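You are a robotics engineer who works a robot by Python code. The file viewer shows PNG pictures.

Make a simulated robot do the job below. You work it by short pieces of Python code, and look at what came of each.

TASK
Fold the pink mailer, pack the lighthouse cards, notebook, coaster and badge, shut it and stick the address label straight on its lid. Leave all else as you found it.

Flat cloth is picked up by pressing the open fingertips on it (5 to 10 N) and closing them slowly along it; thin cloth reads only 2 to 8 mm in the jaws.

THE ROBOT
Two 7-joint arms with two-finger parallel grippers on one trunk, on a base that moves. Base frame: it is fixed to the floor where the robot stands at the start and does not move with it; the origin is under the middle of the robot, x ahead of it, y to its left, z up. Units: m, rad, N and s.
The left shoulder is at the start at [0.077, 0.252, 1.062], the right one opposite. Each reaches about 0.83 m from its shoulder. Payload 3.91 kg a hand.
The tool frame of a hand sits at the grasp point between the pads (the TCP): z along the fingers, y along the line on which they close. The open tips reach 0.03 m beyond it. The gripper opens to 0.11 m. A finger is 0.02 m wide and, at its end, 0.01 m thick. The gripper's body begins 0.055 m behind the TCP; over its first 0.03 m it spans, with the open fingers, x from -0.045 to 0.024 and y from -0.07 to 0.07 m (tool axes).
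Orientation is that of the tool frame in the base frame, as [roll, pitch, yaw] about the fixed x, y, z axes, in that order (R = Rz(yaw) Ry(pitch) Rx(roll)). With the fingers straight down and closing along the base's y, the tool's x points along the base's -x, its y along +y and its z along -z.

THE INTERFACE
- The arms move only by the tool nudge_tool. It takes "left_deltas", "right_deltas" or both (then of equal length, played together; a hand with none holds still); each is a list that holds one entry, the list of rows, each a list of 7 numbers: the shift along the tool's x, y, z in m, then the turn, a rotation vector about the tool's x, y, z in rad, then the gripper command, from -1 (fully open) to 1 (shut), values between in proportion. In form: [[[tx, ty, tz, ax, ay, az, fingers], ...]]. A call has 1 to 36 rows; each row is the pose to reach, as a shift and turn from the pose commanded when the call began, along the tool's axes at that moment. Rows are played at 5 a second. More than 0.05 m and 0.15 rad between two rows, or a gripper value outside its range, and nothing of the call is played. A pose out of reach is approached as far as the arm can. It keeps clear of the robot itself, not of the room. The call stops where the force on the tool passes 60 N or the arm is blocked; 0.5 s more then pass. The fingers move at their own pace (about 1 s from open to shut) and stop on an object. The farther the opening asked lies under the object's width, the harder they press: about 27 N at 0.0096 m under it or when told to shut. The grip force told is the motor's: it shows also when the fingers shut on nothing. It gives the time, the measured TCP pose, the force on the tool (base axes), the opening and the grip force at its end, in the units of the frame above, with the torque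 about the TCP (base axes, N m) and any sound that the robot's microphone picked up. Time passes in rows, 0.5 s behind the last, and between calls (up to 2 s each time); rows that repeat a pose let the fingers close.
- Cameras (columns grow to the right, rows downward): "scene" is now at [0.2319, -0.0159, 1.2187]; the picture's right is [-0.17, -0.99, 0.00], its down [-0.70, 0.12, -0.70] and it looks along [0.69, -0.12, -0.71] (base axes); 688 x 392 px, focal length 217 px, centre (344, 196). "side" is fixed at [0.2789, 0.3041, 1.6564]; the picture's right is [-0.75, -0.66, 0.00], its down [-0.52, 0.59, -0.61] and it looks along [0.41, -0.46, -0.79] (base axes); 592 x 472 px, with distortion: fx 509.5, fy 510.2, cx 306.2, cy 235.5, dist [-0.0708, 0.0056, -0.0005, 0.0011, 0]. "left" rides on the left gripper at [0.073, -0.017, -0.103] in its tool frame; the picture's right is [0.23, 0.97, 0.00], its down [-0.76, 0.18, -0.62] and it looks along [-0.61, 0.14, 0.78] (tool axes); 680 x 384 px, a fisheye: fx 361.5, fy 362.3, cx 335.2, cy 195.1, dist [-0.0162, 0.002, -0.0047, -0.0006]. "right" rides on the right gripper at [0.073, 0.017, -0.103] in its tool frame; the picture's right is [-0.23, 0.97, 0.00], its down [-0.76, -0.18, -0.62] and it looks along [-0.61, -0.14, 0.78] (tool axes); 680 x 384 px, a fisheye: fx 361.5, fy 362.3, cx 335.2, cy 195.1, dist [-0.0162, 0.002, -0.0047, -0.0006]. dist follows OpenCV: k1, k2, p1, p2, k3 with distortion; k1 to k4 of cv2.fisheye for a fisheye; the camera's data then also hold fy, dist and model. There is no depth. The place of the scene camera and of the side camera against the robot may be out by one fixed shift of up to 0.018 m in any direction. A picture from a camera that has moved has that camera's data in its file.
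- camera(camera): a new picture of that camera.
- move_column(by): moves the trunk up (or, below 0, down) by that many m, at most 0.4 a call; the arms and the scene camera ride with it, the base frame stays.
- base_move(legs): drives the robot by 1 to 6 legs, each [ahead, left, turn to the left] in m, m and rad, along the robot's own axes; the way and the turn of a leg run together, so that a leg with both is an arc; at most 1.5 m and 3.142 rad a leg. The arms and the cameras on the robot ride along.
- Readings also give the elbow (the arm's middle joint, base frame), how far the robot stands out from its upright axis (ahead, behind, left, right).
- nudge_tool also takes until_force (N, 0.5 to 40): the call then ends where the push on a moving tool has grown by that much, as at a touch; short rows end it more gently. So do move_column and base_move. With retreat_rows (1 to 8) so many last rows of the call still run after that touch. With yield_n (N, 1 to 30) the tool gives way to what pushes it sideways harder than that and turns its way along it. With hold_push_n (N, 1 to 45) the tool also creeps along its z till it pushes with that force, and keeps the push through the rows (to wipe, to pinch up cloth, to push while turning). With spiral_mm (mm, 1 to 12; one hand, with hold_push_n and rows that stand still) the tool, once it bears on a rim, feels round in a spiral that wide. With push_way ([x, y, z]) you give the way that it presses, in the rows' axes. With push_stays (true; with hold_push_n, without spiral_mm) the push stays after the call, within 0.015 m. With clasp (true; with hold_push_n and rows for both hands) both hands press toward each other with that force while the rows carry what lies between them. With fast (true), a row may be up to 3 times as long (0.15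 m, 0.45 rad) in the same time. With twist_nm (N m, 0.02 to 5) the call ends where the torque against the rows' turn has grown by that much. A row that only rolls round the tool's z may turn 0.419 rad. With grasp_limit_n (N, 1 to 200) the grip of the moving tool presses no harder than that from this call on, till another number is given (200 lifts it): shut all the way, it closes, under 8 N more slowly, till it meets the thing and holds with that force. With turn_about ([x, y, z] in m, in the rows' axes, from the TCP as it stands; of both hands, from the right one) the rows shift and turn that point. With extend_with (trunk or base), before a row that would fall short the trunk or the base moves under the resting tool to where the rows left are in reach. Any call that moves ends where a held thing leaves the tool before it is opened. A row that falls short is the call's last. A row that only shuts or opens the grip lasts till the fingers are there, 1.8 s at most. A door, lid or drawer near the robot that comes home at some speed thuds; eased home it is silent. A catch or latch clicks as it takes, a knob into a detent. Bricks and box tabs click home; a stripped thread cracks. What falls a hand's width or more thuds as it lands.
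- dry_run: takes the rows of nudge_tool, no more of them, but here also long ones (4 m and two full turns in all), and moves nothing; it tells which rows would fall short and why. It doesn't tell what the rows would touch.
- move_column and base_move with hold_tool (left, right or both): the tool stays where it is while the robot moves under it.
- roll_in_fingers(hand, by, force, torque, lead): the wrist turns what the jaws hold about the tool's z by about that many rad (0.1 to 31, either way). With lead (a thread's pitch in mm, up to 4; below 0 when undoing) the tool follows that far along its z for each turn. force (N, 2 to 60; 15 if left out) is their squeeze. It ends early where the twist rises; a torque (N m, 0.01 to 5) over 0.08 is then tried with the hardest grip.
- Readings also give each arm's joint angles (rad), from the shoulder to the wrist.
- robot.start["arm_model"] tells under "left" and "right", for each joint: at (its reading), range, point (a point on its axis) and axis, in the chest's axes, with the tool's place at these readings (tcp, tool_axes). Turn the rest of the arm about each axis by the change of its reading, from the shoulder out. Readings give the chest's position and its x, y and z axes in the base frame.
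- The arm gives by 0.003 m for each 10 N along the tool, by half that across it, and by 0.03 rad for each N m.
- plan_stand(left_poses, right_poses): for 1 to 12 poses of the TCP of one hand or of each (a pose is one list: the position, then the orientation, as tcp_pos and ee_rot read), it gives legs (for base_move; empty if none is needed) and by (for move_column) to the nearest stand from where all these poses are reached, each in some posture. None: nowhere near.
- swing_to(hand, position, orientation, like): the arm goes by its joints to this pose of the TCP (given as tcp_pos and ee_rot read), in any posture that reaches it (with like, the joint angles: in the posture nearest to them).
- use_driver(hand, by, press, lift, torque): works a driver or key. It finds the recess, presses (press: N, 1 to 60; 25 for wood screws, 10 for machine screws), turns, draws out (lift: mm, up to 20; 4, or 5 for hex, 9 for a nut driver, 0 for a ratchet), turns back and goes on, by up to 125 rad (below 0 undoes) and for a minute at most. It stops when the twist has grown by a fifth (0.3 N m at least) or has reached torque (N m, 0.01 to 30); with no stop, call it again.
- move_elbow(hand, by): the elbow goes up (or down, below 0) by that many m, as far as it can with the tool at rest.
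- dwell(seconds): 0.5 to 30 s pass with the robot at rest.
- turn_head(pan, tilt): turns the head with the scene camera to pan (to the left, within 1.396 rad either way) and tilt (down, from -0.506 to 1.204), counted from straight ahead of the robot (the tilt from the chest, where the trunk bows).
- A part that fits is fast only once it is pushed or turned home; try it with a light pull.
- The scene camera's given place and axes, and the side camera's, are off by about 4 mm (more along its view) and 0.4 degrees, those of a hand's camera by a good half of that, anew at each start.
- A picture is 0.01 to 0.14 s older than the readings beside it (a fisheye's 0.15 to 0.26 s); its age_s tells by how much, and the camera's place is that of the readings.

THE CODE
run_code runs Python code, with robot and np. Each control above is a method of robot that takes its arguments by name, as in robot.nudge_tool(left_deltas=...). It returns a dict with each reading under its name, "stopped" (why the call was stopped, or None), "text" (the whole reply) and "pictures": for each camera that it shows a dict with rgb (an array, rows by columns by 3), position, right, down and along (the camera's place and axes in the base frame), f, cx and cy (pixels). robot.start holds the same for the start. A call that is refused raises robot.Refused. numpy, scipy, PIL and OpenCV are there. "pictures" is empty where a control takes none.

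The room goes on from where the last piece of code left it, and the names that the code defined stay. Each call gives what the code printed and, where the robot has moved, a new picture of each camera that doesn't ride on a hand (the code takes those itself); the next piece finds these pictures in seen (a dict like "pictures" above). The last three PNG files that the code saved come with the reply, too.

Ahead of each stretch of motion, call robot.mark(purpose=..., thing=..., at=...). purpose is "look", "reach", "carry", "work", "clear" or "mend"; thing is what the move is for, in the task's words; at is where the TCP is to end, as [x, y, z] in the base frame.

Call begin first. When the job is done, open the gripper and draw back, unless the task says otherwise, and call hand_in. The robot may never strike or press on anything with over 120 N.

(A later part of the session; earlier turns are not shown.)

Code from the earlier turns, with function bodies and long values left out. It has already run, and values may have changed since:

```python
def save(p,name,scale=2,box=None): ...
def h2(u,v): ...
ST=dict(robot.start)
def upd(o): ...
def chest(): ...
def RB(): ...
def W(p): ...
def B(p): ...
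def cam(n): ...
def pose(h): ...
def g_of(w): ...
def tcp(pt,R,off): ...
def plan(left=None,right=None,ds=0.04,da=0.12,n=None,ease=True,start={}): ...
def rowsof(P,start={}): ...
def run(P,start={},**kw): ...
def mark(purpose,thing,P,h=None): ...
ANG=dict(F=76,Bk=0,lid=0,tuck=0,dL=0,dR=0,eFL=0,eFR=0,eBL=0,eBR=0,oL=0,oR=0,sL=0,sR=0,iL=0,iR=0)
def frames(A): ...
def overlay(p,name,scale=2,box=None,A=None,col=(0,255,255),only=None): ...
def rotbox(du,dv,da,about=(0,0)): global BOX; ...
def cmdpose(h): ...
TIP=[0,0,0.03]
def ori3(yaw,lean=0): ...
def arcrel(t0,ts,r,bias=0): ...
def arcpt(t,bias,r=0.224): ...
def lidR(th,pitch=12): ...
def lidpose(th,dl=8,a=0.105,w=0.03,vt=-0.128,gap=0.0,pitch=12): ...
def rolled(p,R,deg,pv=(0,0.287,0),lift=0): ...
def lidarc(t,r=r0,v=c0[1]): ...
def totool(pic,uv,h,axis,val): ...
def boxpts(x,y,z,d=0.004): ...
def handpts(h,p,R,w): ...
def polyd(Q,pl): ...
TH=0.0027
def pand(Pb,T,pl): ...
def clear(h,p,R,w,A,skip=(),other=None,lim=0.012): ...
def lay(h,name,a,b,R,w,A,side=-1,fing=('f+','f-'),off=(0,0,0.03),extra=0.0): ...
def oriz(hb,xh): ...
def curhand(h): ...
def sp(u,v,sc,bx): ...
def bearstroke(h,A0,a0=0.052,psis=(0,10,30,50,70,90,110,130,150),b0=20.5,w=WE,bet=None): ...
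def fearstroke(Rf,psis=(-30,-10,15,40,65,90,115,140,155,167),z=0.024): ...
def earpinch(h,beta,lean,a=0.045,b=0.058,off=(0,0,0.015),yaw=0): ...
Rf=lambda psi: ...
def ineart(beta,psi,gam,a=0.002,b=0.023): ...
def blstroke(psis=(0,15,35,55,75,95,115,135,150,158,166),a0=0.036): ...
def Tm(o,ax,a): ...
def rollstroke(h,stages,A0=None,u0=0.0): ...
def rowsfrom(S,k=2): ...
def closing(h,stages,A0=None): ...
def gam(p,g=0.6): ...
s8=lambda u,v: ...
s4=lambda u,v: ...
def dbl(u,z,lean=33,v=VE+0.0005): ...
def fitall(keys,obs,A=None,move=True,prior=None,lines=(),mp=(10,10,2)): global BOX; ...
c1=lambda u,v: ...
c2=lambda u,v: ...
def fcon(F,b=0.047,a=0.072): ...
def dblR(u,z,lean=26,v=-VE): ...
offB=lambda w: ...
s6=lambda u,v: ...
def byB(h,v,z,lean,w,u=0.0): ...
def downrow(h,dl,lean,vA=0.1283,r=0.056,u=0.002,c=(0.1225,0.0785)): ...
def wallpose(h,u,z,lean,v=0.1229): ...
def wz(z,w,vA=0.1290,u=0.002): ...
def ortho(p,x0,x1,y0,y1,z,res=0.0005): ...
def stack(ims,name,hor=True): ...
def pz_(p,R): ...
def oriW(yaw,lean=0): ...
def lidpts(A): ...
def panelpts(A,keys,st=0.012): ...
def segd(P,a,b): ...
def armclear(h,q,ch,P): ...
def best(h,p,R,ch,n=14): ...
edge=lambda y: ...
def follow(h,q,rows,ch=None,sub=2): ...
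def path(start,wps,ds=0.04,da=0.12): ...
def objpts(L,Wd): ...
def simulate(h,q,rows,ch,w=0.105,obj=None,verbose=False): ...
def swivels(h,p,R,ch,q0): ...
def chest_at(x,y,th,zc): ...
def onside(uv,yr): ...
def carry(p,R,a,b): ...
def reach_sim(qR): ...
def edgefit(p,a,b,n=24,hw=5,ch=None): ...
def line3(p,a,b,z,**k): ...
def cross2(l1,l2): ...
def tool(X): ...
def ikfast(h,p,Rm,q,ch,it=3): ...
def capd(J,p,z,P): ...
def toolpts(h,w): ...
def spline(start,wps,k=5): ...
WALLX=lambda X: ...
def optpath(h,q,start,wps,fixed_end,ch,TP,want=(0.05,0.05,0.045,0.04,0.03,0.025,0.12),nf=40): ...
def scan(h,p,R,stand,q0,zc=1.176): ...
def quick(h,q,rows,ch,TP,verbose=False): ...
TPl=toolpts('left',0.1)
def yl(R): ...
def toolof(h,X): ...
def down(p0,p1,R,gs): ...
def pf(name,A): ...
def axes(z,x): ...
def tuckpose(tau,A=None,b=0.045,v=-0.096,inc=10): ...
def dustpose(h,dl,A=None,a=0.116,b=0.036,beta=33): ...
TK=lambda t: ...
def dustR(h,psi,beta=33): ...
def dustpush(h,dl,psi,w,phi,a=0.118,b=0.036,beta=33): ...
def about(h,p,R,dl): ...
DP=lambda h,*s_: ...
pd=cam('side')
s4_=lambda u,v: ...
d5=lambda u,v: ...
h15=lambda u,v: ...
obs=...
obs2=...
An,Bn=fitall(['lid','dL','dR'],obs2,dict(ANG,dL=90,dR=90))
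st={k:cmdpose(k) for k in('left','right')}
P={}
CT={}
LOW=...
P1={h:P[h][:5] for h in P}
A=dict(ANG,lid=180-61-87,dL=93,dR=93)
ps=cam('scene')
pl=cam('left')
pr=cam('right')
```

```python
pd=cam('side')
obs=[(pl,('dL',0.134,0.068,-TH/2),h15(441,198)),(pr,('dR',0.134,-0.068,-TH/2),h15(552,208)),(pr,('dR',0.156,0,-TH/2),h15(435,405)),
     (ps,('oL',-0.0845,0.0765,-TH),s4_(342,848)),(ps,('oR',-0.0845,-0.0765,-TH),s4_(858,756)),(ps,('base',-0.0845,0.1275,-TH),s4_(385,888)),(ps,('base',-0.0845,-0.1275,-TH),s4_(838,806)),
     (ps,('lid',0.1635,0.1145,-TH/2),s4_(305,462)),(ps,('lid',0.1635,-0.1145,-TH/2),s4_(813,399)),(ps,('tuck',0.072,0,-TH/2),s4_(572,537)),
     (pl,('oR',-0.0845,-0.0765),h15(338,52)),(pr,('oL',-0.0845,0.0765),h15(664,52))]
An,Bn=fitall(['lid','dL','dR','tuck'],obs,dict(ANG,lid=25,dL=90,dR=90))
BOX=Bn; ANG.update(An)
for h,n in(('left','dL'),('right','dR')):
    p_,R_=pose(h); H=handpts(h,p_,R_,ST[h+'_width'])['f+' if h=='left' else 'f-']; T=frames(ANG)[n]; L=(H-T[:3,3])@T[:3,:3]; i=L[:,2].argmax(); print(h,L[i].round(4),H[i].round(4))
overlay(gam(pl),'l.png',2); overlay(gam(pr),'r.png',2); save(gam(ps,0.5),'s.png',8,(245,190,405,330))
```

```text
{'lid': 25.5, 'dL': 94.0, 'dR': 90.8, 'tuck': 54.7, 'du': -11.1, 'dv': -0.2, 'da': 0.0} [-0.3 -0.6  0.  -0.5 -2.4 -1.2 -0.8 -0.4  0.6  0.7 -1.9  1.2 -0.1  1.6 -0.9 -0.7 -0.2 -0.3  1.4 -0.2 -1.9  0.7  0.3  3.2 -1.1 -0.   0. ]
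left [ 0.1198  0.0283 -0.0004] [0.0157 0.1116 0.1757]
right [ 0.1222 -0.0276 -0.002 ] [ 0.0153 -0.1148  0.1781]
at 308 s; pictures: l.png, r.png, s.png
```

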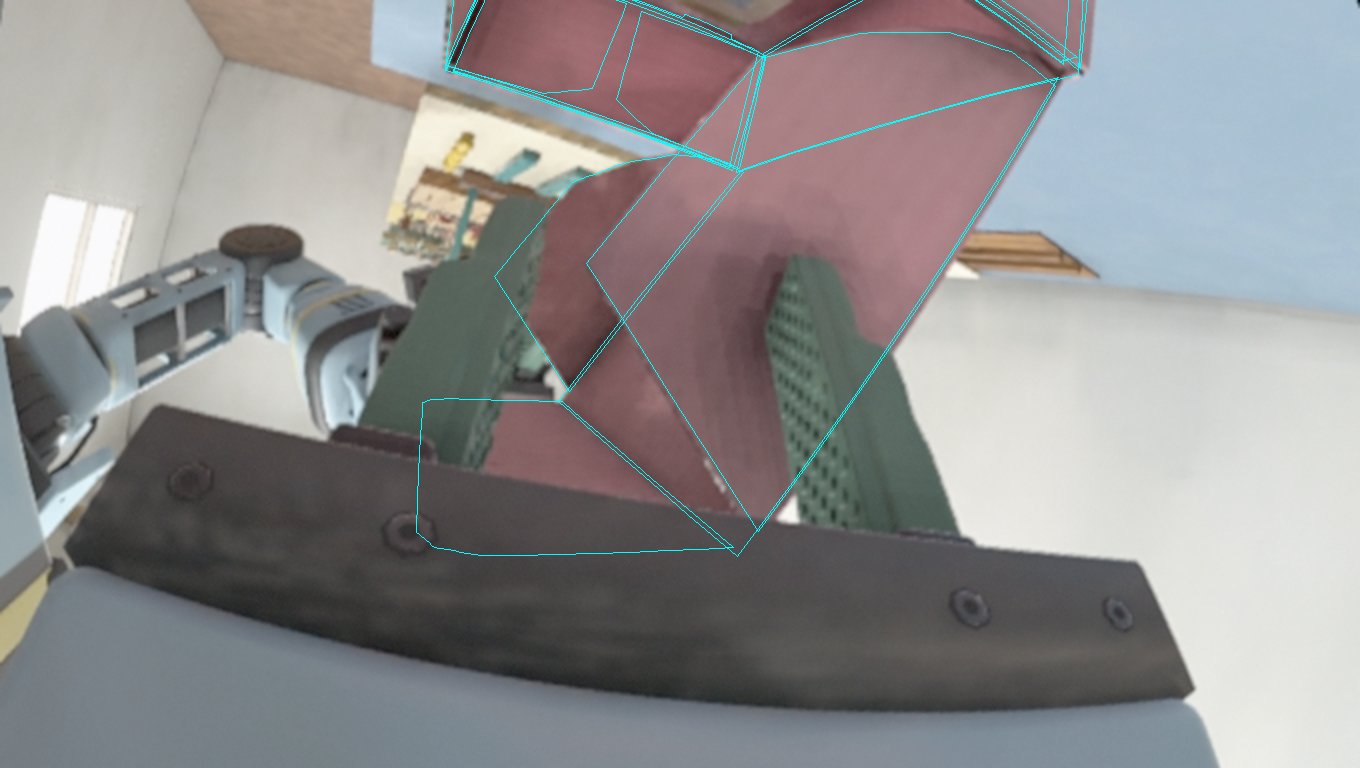

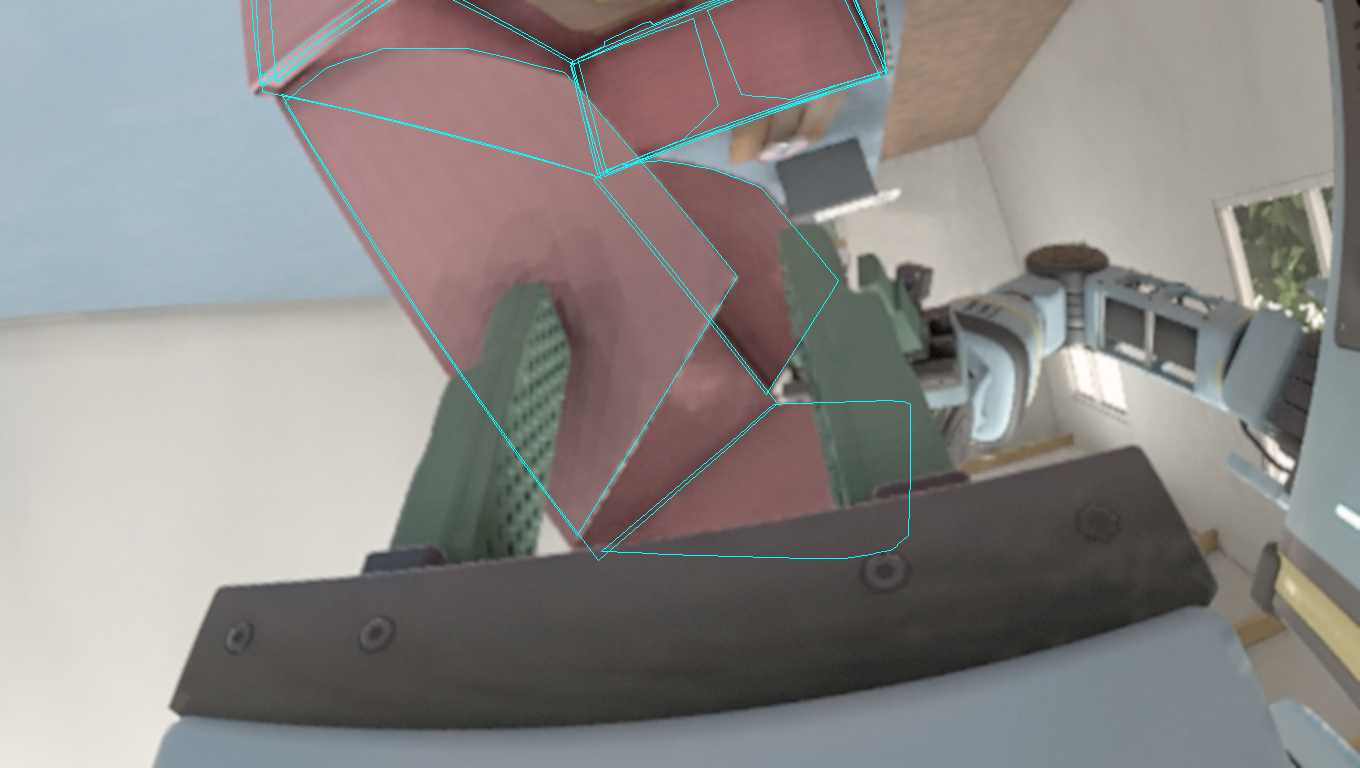

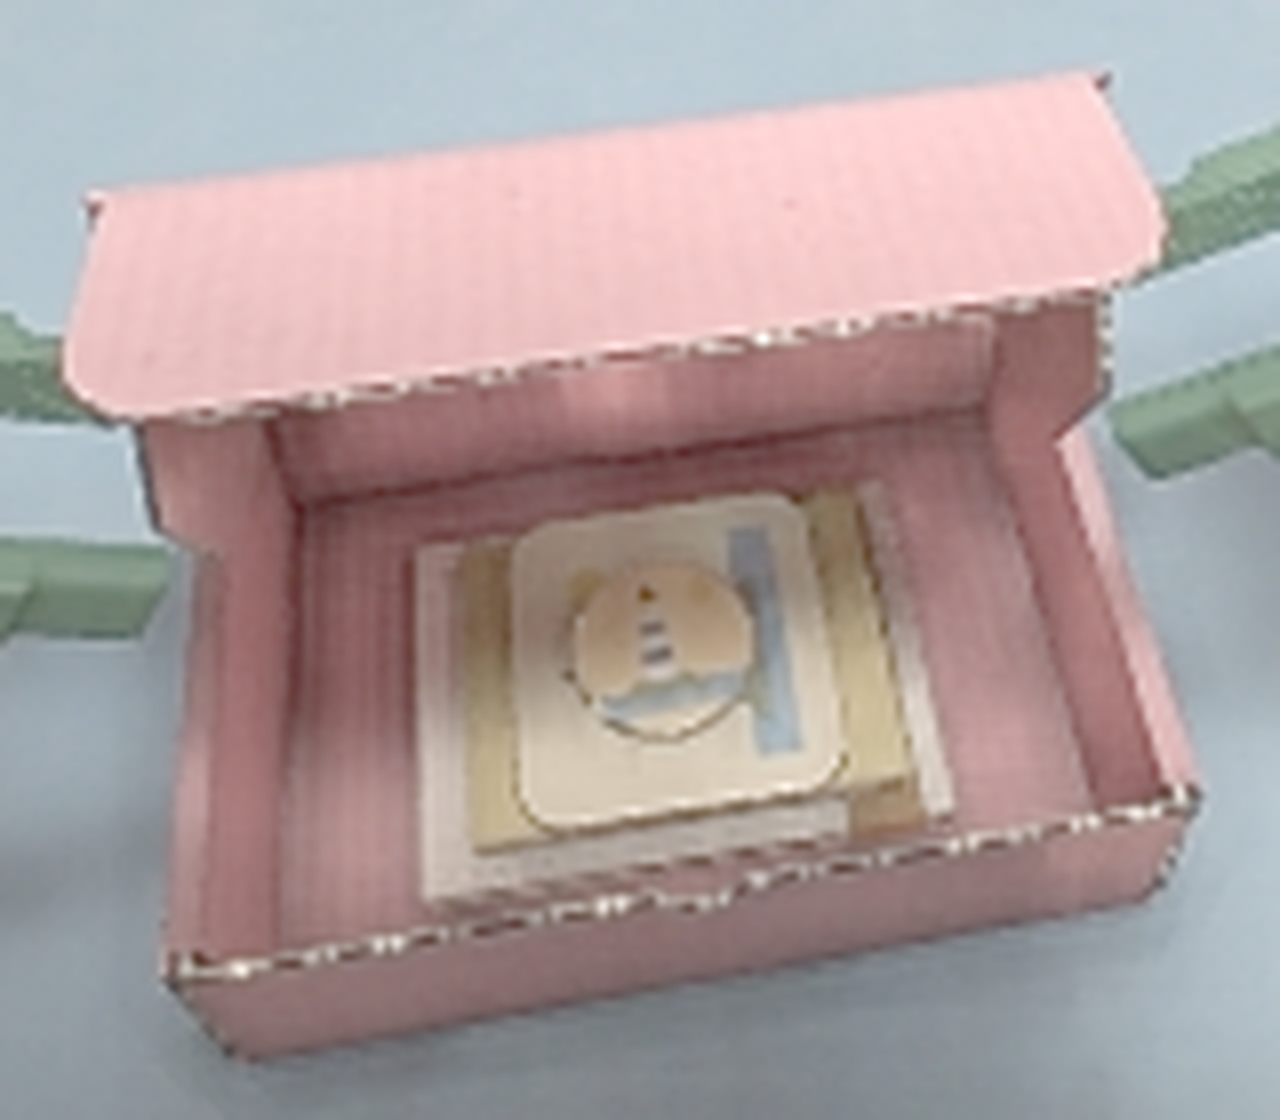

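```python
st={k:cmdpose(k) for k in('left','right')}; P={}; phi1=180-ANG['Bk']-ANG['lid']
LOW=[(11,0.047,63,0.5),(10,0.046,55,1),(8,0.045,47,1),(7,0.044,39,1),(6,0.043,32,1),(6,0.043,27,1),(6,0.043,25,1)]
for h in('left','right'):
    s=1 if h=='left' else -1; p_,R_=st[h]; w0=ST[h+'_width']
    off=lambda w,s=s:np.array([-0.0095,s*(w/2+0.001),0.0295]); c=B(p_+R_.apply(off(w0))); T=frames(ANG)['lid']; cl=T[:3,:3].T@(c-T[:3,3]); CT[h]=cl; print(h,c.round(4),cl.round(4))
    P[h]=[]
    for psi,w,phi,f in LOW:
        A=dict(ANG,lid=180-phi-ANG['Bk'],dL=93,dR=93); T=frames(A)['lid']; R_=dustR(h,psi); pt=T[:3,:3]@(cl-[0,s*0.0008*f,0])+T[:3,3]
        P[h].append((tcp(W(pt),R_,off(w)),R_,g_of(w)))
    print(clear(h,*P[h][-1][:2],0.043,A,lim=0.014))
mark('work',"pink mailer's lid",P,'right'); o=run(P,st)
ps=cam('scene'); overlay(gam(ps),'s.png',4,(180,100,480,340),A); pl=cam('left'); overlay(gam(pl),'l.png',1.5,None,A); pr=cam('right'); overlay(gam(pr),'r.png',1.5,None,A)
```

```text
left [0.0161 0.1109 0.175 ] [0.1191 0.1109 0.0267]
{'f+/eFL': 13, 'f+/dL': 0, 'f+/oL': 9, 'f+/sL': 8, 'f+/iL': 9, 'f-/tuck': 14, 'f-/sL': 14}
right [ 0.0161 -0.1157  0.1778] [ 0.1217 -0.1157  0.0256]
{'f+/tuck': 14, 'f-/dR': 1, 'f-/oR': 11, 'f-/sR': 10, 'f-/iR': 13}
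  > left joints allow a turn about the tool's z of: [2.269, -3.84]
  > right joints allow a turn about the tool's z of: [3.84, -2.269]
  > stops so far: 1, the hardest at 65 N
l tcp [-0.0574  0.1392  0.111 ] tip [-0.0568  0.1141  0.0945] F [0.6 1.2 1.4] T [-0.05 -0.01  0.03] w 0.0426 q [ 1.04  1.04 -0.97  2.17  1.75 -0.82 -0.71]
r tcp [-0.0585 -0.1416  0.1127] tip [-0.0578 -0.1166  0.0962] F [-0.  -1.1  0.6] T [-0.02 -0.01 -0.03] w 0.0427 q [ 0.86  1.07 -0.76  2.18  1.76 -0.88 -0.75]
at 310 s; pictures: scene, side, s.png, l.png, r.png
```

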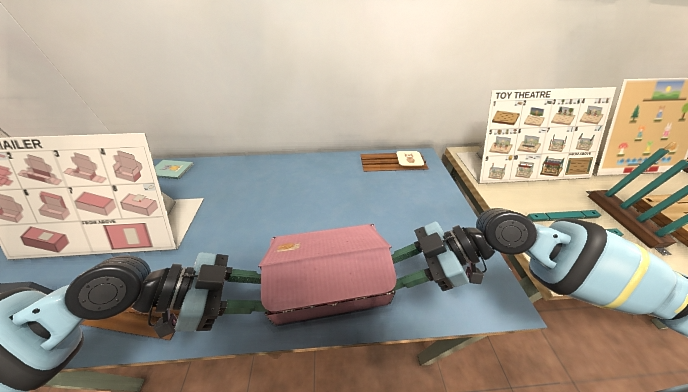

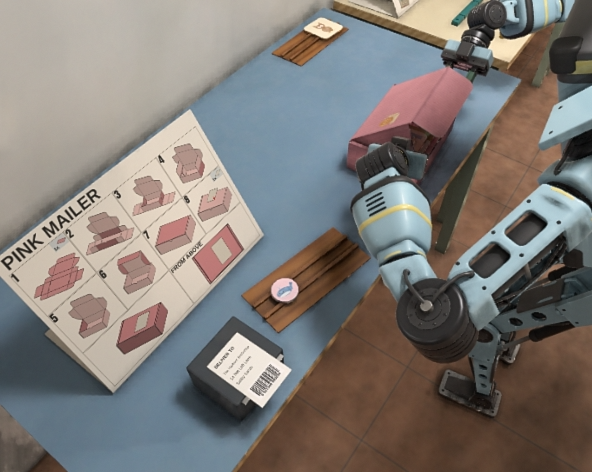

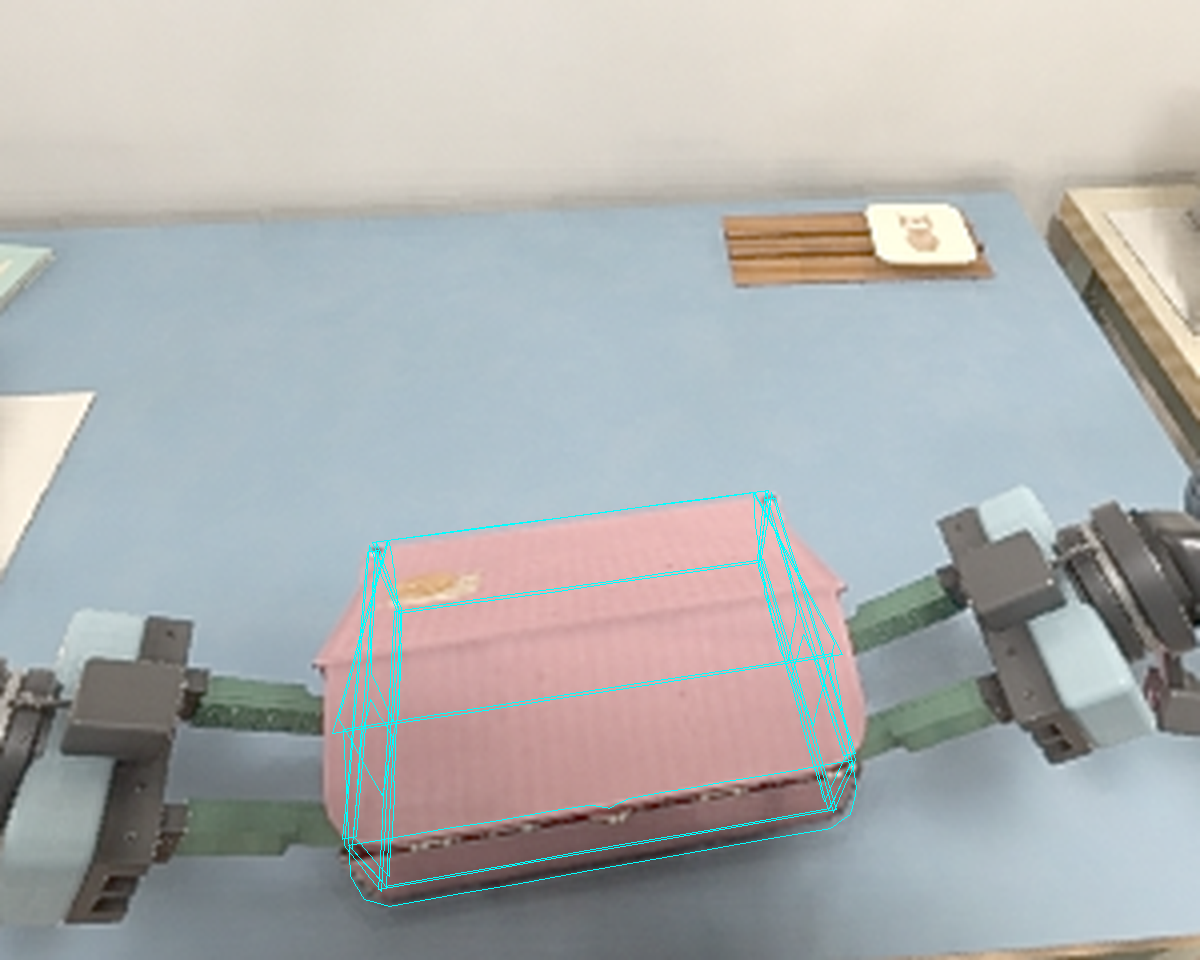

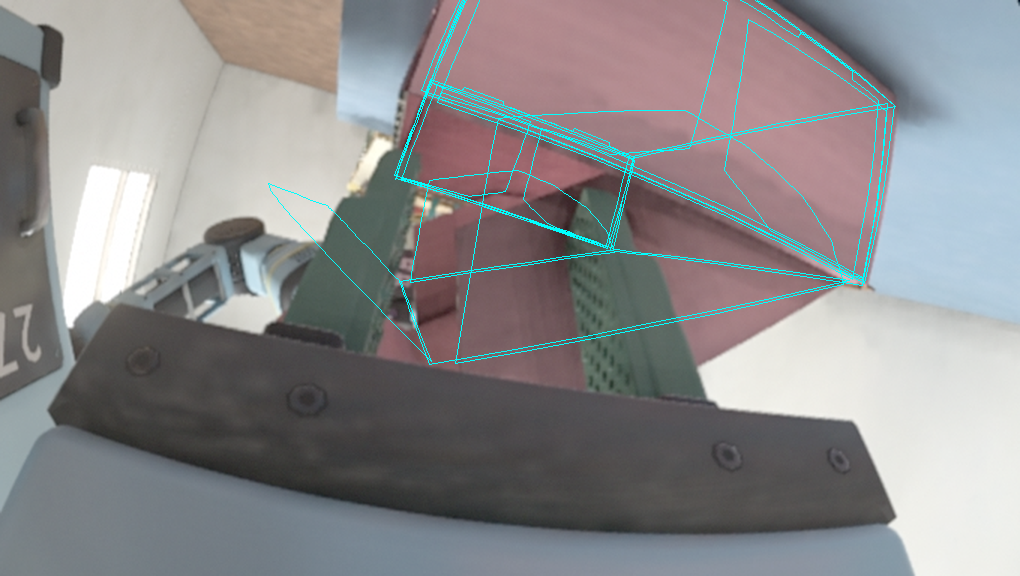

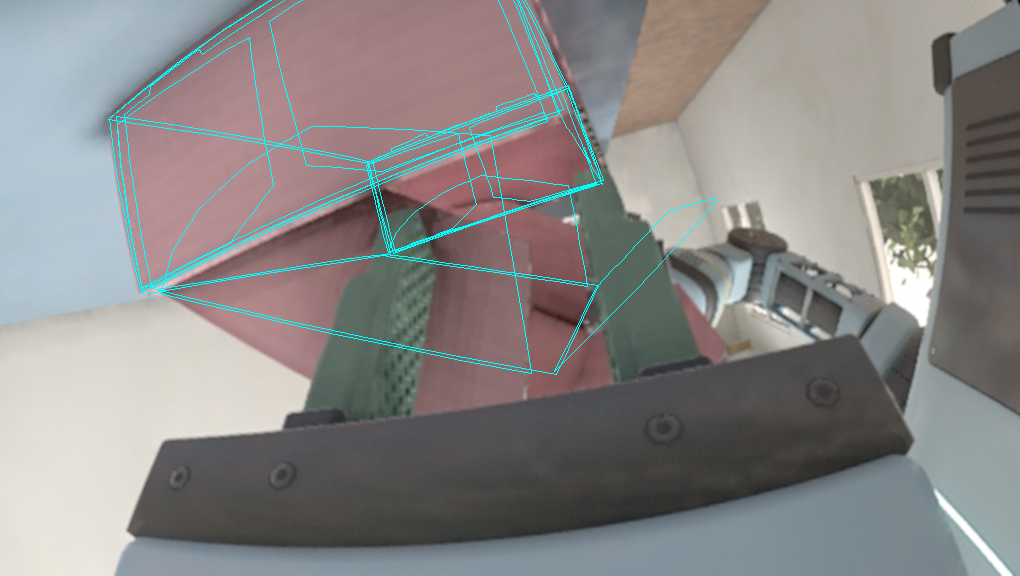

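```python
pd=cam('side')
obs=[(pl,('dL',0.134,0.068,-TH/2),h15(456,226)),(pr,('dR',0.134,-0.068,-TH/2),h15(529,241)),
     (ps,('oL',-0.0845,0.0765,-TH),s4_(342,856)),(ps,('oR',-0.0845,-0.0765,-TH),s4_(858,766)),
     (ps,('lid',0.1635,0.1145,-TH/2),s4_(314,665)),(ps,('lid',0.1635,-0.1145,-TH/2),s4_(846,588)),(ps,('tuck',0.072,0,-TH/2),s4_(610,803)),
     (pl,('oL',0.0845,0.0765),h15(868,286)),(pr,('oR',0.0845,-0.0765),h15(143,293))]
An,Bn=fitall(['lid','dL','dR','tuck'],obs,dict(ANG,lid=50,dL=93,dR=93),prior={'dL':(94,4),'dR':(94,4)})
BOX=Bn; ANG.update(An)
for h,n in(('left','dL'),('right','dR')):
    p_,R_=pose(h); H=handpts(h,p_,R_,ST[h+'_width'])['f+' if h=='left' else 'f-']; T=frames(ANG)[n]; L=(H-T[:3,3])@T[:3,:3]; i=L[:,2].argmax(); print(h,L[i].round(4),H[i].round(4))
stack([overlay(gam(pl,0.45),None,3,(240,40,620,290),only=['dL','oL']),overlay(gam(pl,0.45),None,3,(240,40,620,290),only=['xx'])],'l.png',False)
stack([overlay(gam(pr,0.45),None,3,(60,40,440,290),only=['dR','oR']),overlay(gam(pr,0.45),None,3,(60,40,440,290),only=['xx'])],'r.png',False)
overlay(gam(pd),'d.png',7,(335,50,495,200),only=['lid','tuck'])
```

```text
{'lid': 55.6, 'dL': 99.9, 'dR': 100.6, 'tuck': 44.1, 'du': -2.7, 'dv': 1.2, 'da': 0.3} [ 2.   0.2 -1.7  0.3 -1.5 -0.2  0.7 -0.7 -0.   0.4 -1.6 -0.2 -0.7  0.1 -3.7 -3.4  2.7 -1.6  1.5  1.6 -0.3  0.1  0.2]
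left [ 0.109   0.0524 -0.0056] [-0.0308  0.1097  0.1004]
right [ 0.1118 -0.0515 -0.0109] [-0.0331 -0.1145  0.1021]
at 310 s; pictures: l.png, r.png, d.png
```

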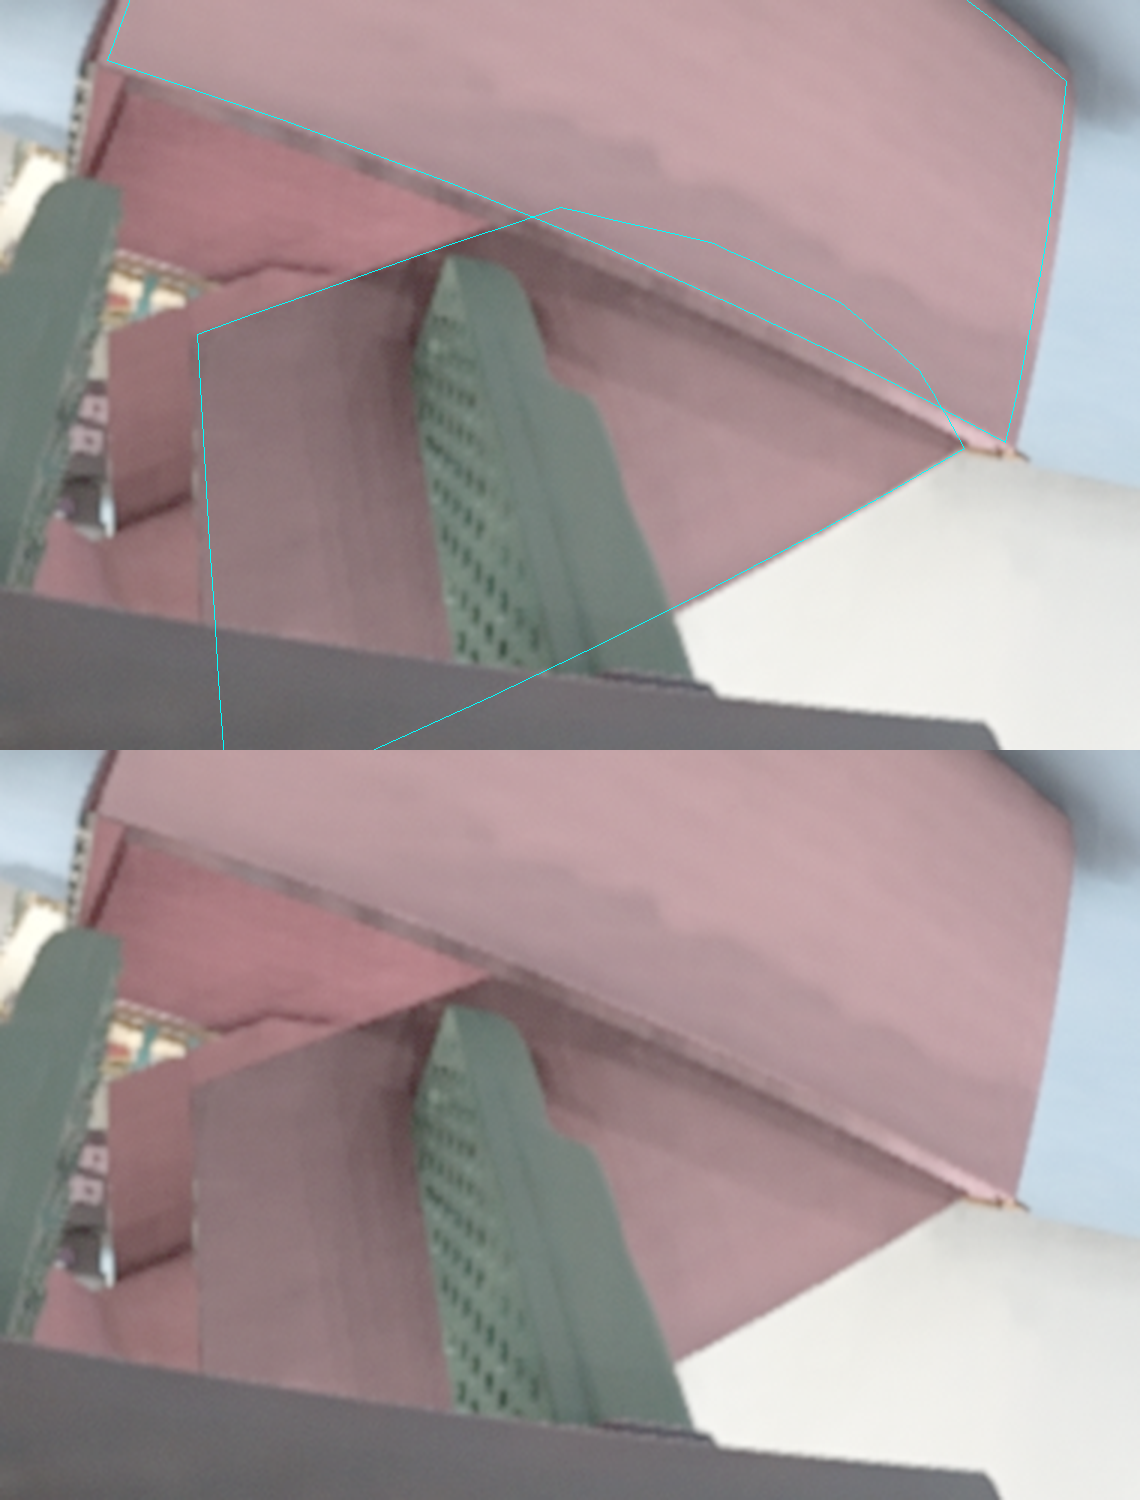

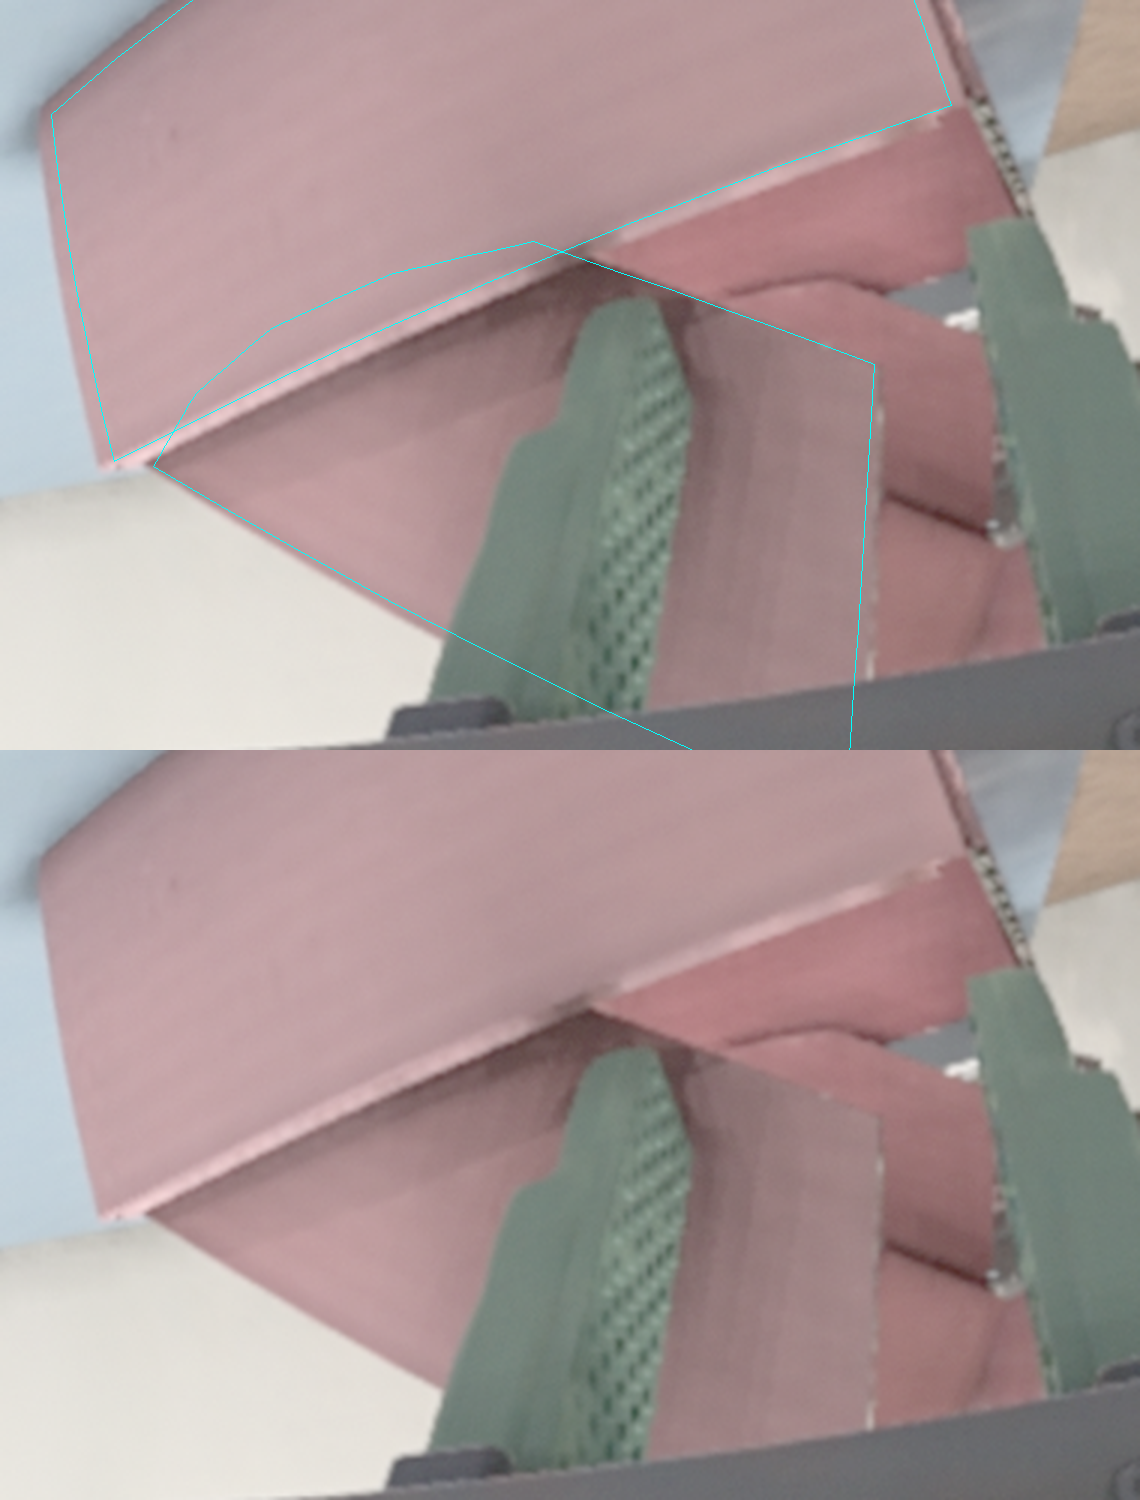

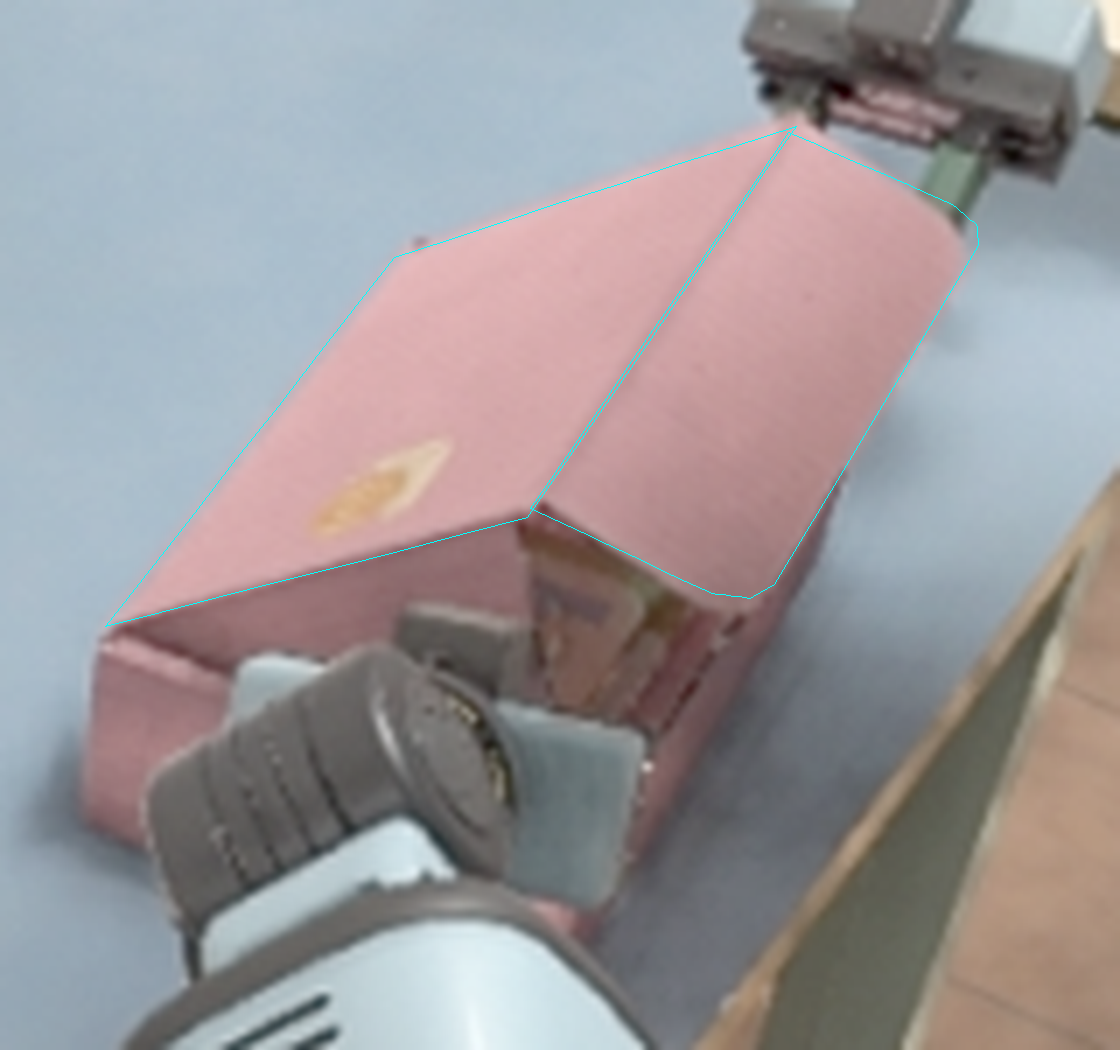

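```python
o=upd(robot.dwell(seconds=1.5))
for h in('left','right'):
    F=RB().inv().apply(o[h+'_mean force']); print(h,F.round(2),RB().inv().apply(o[h+'_wrist_torque']).round(2))
print([l for l in o['text'].split('\n') if 'mean' in l])
```

```text
left [-0.09  1.26  0.79] [ 0.   -0.04  0.02]
right [ 0.18 -1.3   0.77] [ 0.01 -0.03 -0.07]
['left_mean force: [-0.34, 1.22, 0.79]', 'right_mean force: [0.44, -1.24, 0.77]']
at 312 s; pictures: scene, side
```

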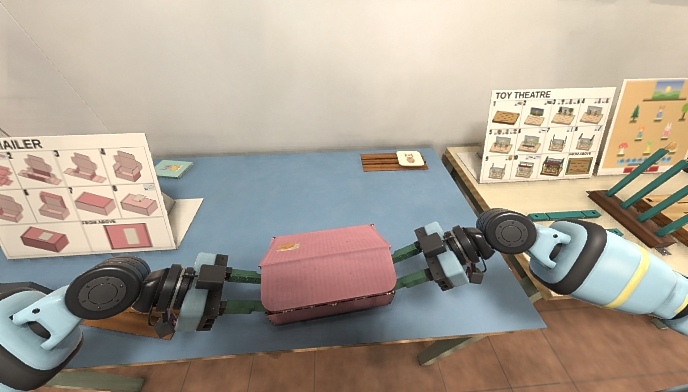

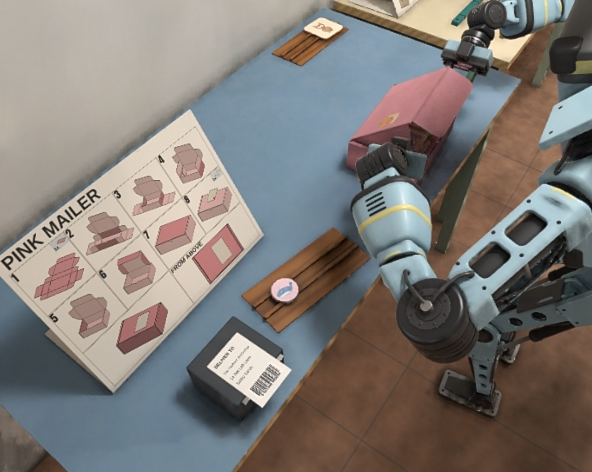

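```python
ANG.update(dL=97,dR=94,tuck=52)
def side(h,beta,psi=0):
    s=1 if h=='left' else -1; b,p_=np.radians(beta),np.radians(psi)
    hb=np.array([-np.cos(b)*np.sin(p_),s*np.cos(b)*np.cos(p_),np.sin(b)]); xh=np.array([-np.sin(b)*np.sin(p_),s*np.sin(b)*np.cos(p_),-np.cos(b)])
    return oriz(hb,xh)
pl_,Rl_=pose('left'); print((side('left',33,6)*Rl_.inv()).magnitude())
RLp=side('left',57,0)
wL=[(pl_+RB().apply([0,0.014,0]),Rl_,g_of(0.04)),(tcp(W([-0.02,0.15,0.15]),side('left',43,3),TIP),side('left',43,3),g_of(0.01)),(tcp(W([0.035,0.135,0.205]),RLp,TIP),RLp,1.0),(tcp(W([0.035,0.05,0.212]),RLp,TIP),RLp,1.0)]
st={'left':(pl_,Rl_)}; P=plan(wL,None,start=st,ds=0.04,da=0.13)
P['left']=[wL[0]]+P['left'] if np.linalg.norm(P['left'][0][0]-wL[0][0])>0.006 else P['left']
for phi in (38,50,62):
    A=dict(ANG,lid=180-phi-ANG['Bk']); print(phi,[clear('left',p_,R_,(1-g)*0.055,A,lim=0.01) for p_,R_,g in P['left']])
print(quick('left',ST['left_joint angles'],P['left'],chest(),TPl)[1][:,6].round(2))
```

```text
0.11397189439869244
38 [{}, {}, {}, {}, {}, {}, {}, {}]
50 [{}, {}, {}, {}, {}, {}, {}, {}]
62 [{}, {}, {}, {}, {}, {'f-/lid': 6, 'f-/dL': 7}, {'f-/lid': 5}, {'f-/lid': 6}]
[0.35 0.35 0.35 0.4  0.51 0.57 0.58 0.58]
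at 312 s; pictures: none, as the robot has not moved
```

```python
wL[2]=(tcp(W([0.04,0.135,0.208]),RLp,TIP),RLp,1.0); wL[3]=(tcp(W([0.04,0.05,0.215]),RLp,TIP),RLp,1.0)
P=plan(wL,None,start=st,ds=0.04,da=0.13); P['left']=[wL[0]]+P['left']
print([round(np.linalg.norm(a[0]-b[0]),3) for a,b in zip(P['left'][:-1],P['left'][1:])],B(P['left'][1][0])-B(pl_))
mark('reach',"pink mailer's lid",P,'left'); o=run(P,st)
ps=cam('scene'); pd=cam('side'); pr=cam('right'); overlay(gam(ps),'s.png',4,(180,100,480,340)); overlay(gam(pd),'d.png',7,(335,50,495,200),only=['lid','tuck','dL','oL']); overlay(gam(pr,0.45),'r.png',3,(60,40,440,290),only=['dR','oR'])
```

```text
[np.float64(0.016), np.float64(0.037), np.float64(0.04), np.float64(0.043), np.float64(0.033), np.float64(0.037), np.float64(0.03)] [0.0073 0.0184 0.0133]
  > left joints allow a turn about the tool's z of: [2.618, -3.316]
  > stops so far: 1, the hardest at 65 N
l tcp [0.0408 0.0685 0.2389] tip [0.0408 0.0522 0.2137] F [ 0.2 -0.5  0.7] T [-0.04  0.04  0.01] w 0.0002 q [ 1.67  0.58 -1.06  1.87  1.61 -1.42 -0.36]
r tcp [-0.0572 -0.1426  0.1131] tip [-0.0563 -0.1176  0.0966] F [-0.4  0.2 -1. ] T [-0.01  0.02 -0.01] w 0.0427 q [ 0.86  1.07 -0.76  2.18  1.76 -0.88 -0.75]
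at 314 s; pictures: scene, side, s.png, d.png, r.png
```

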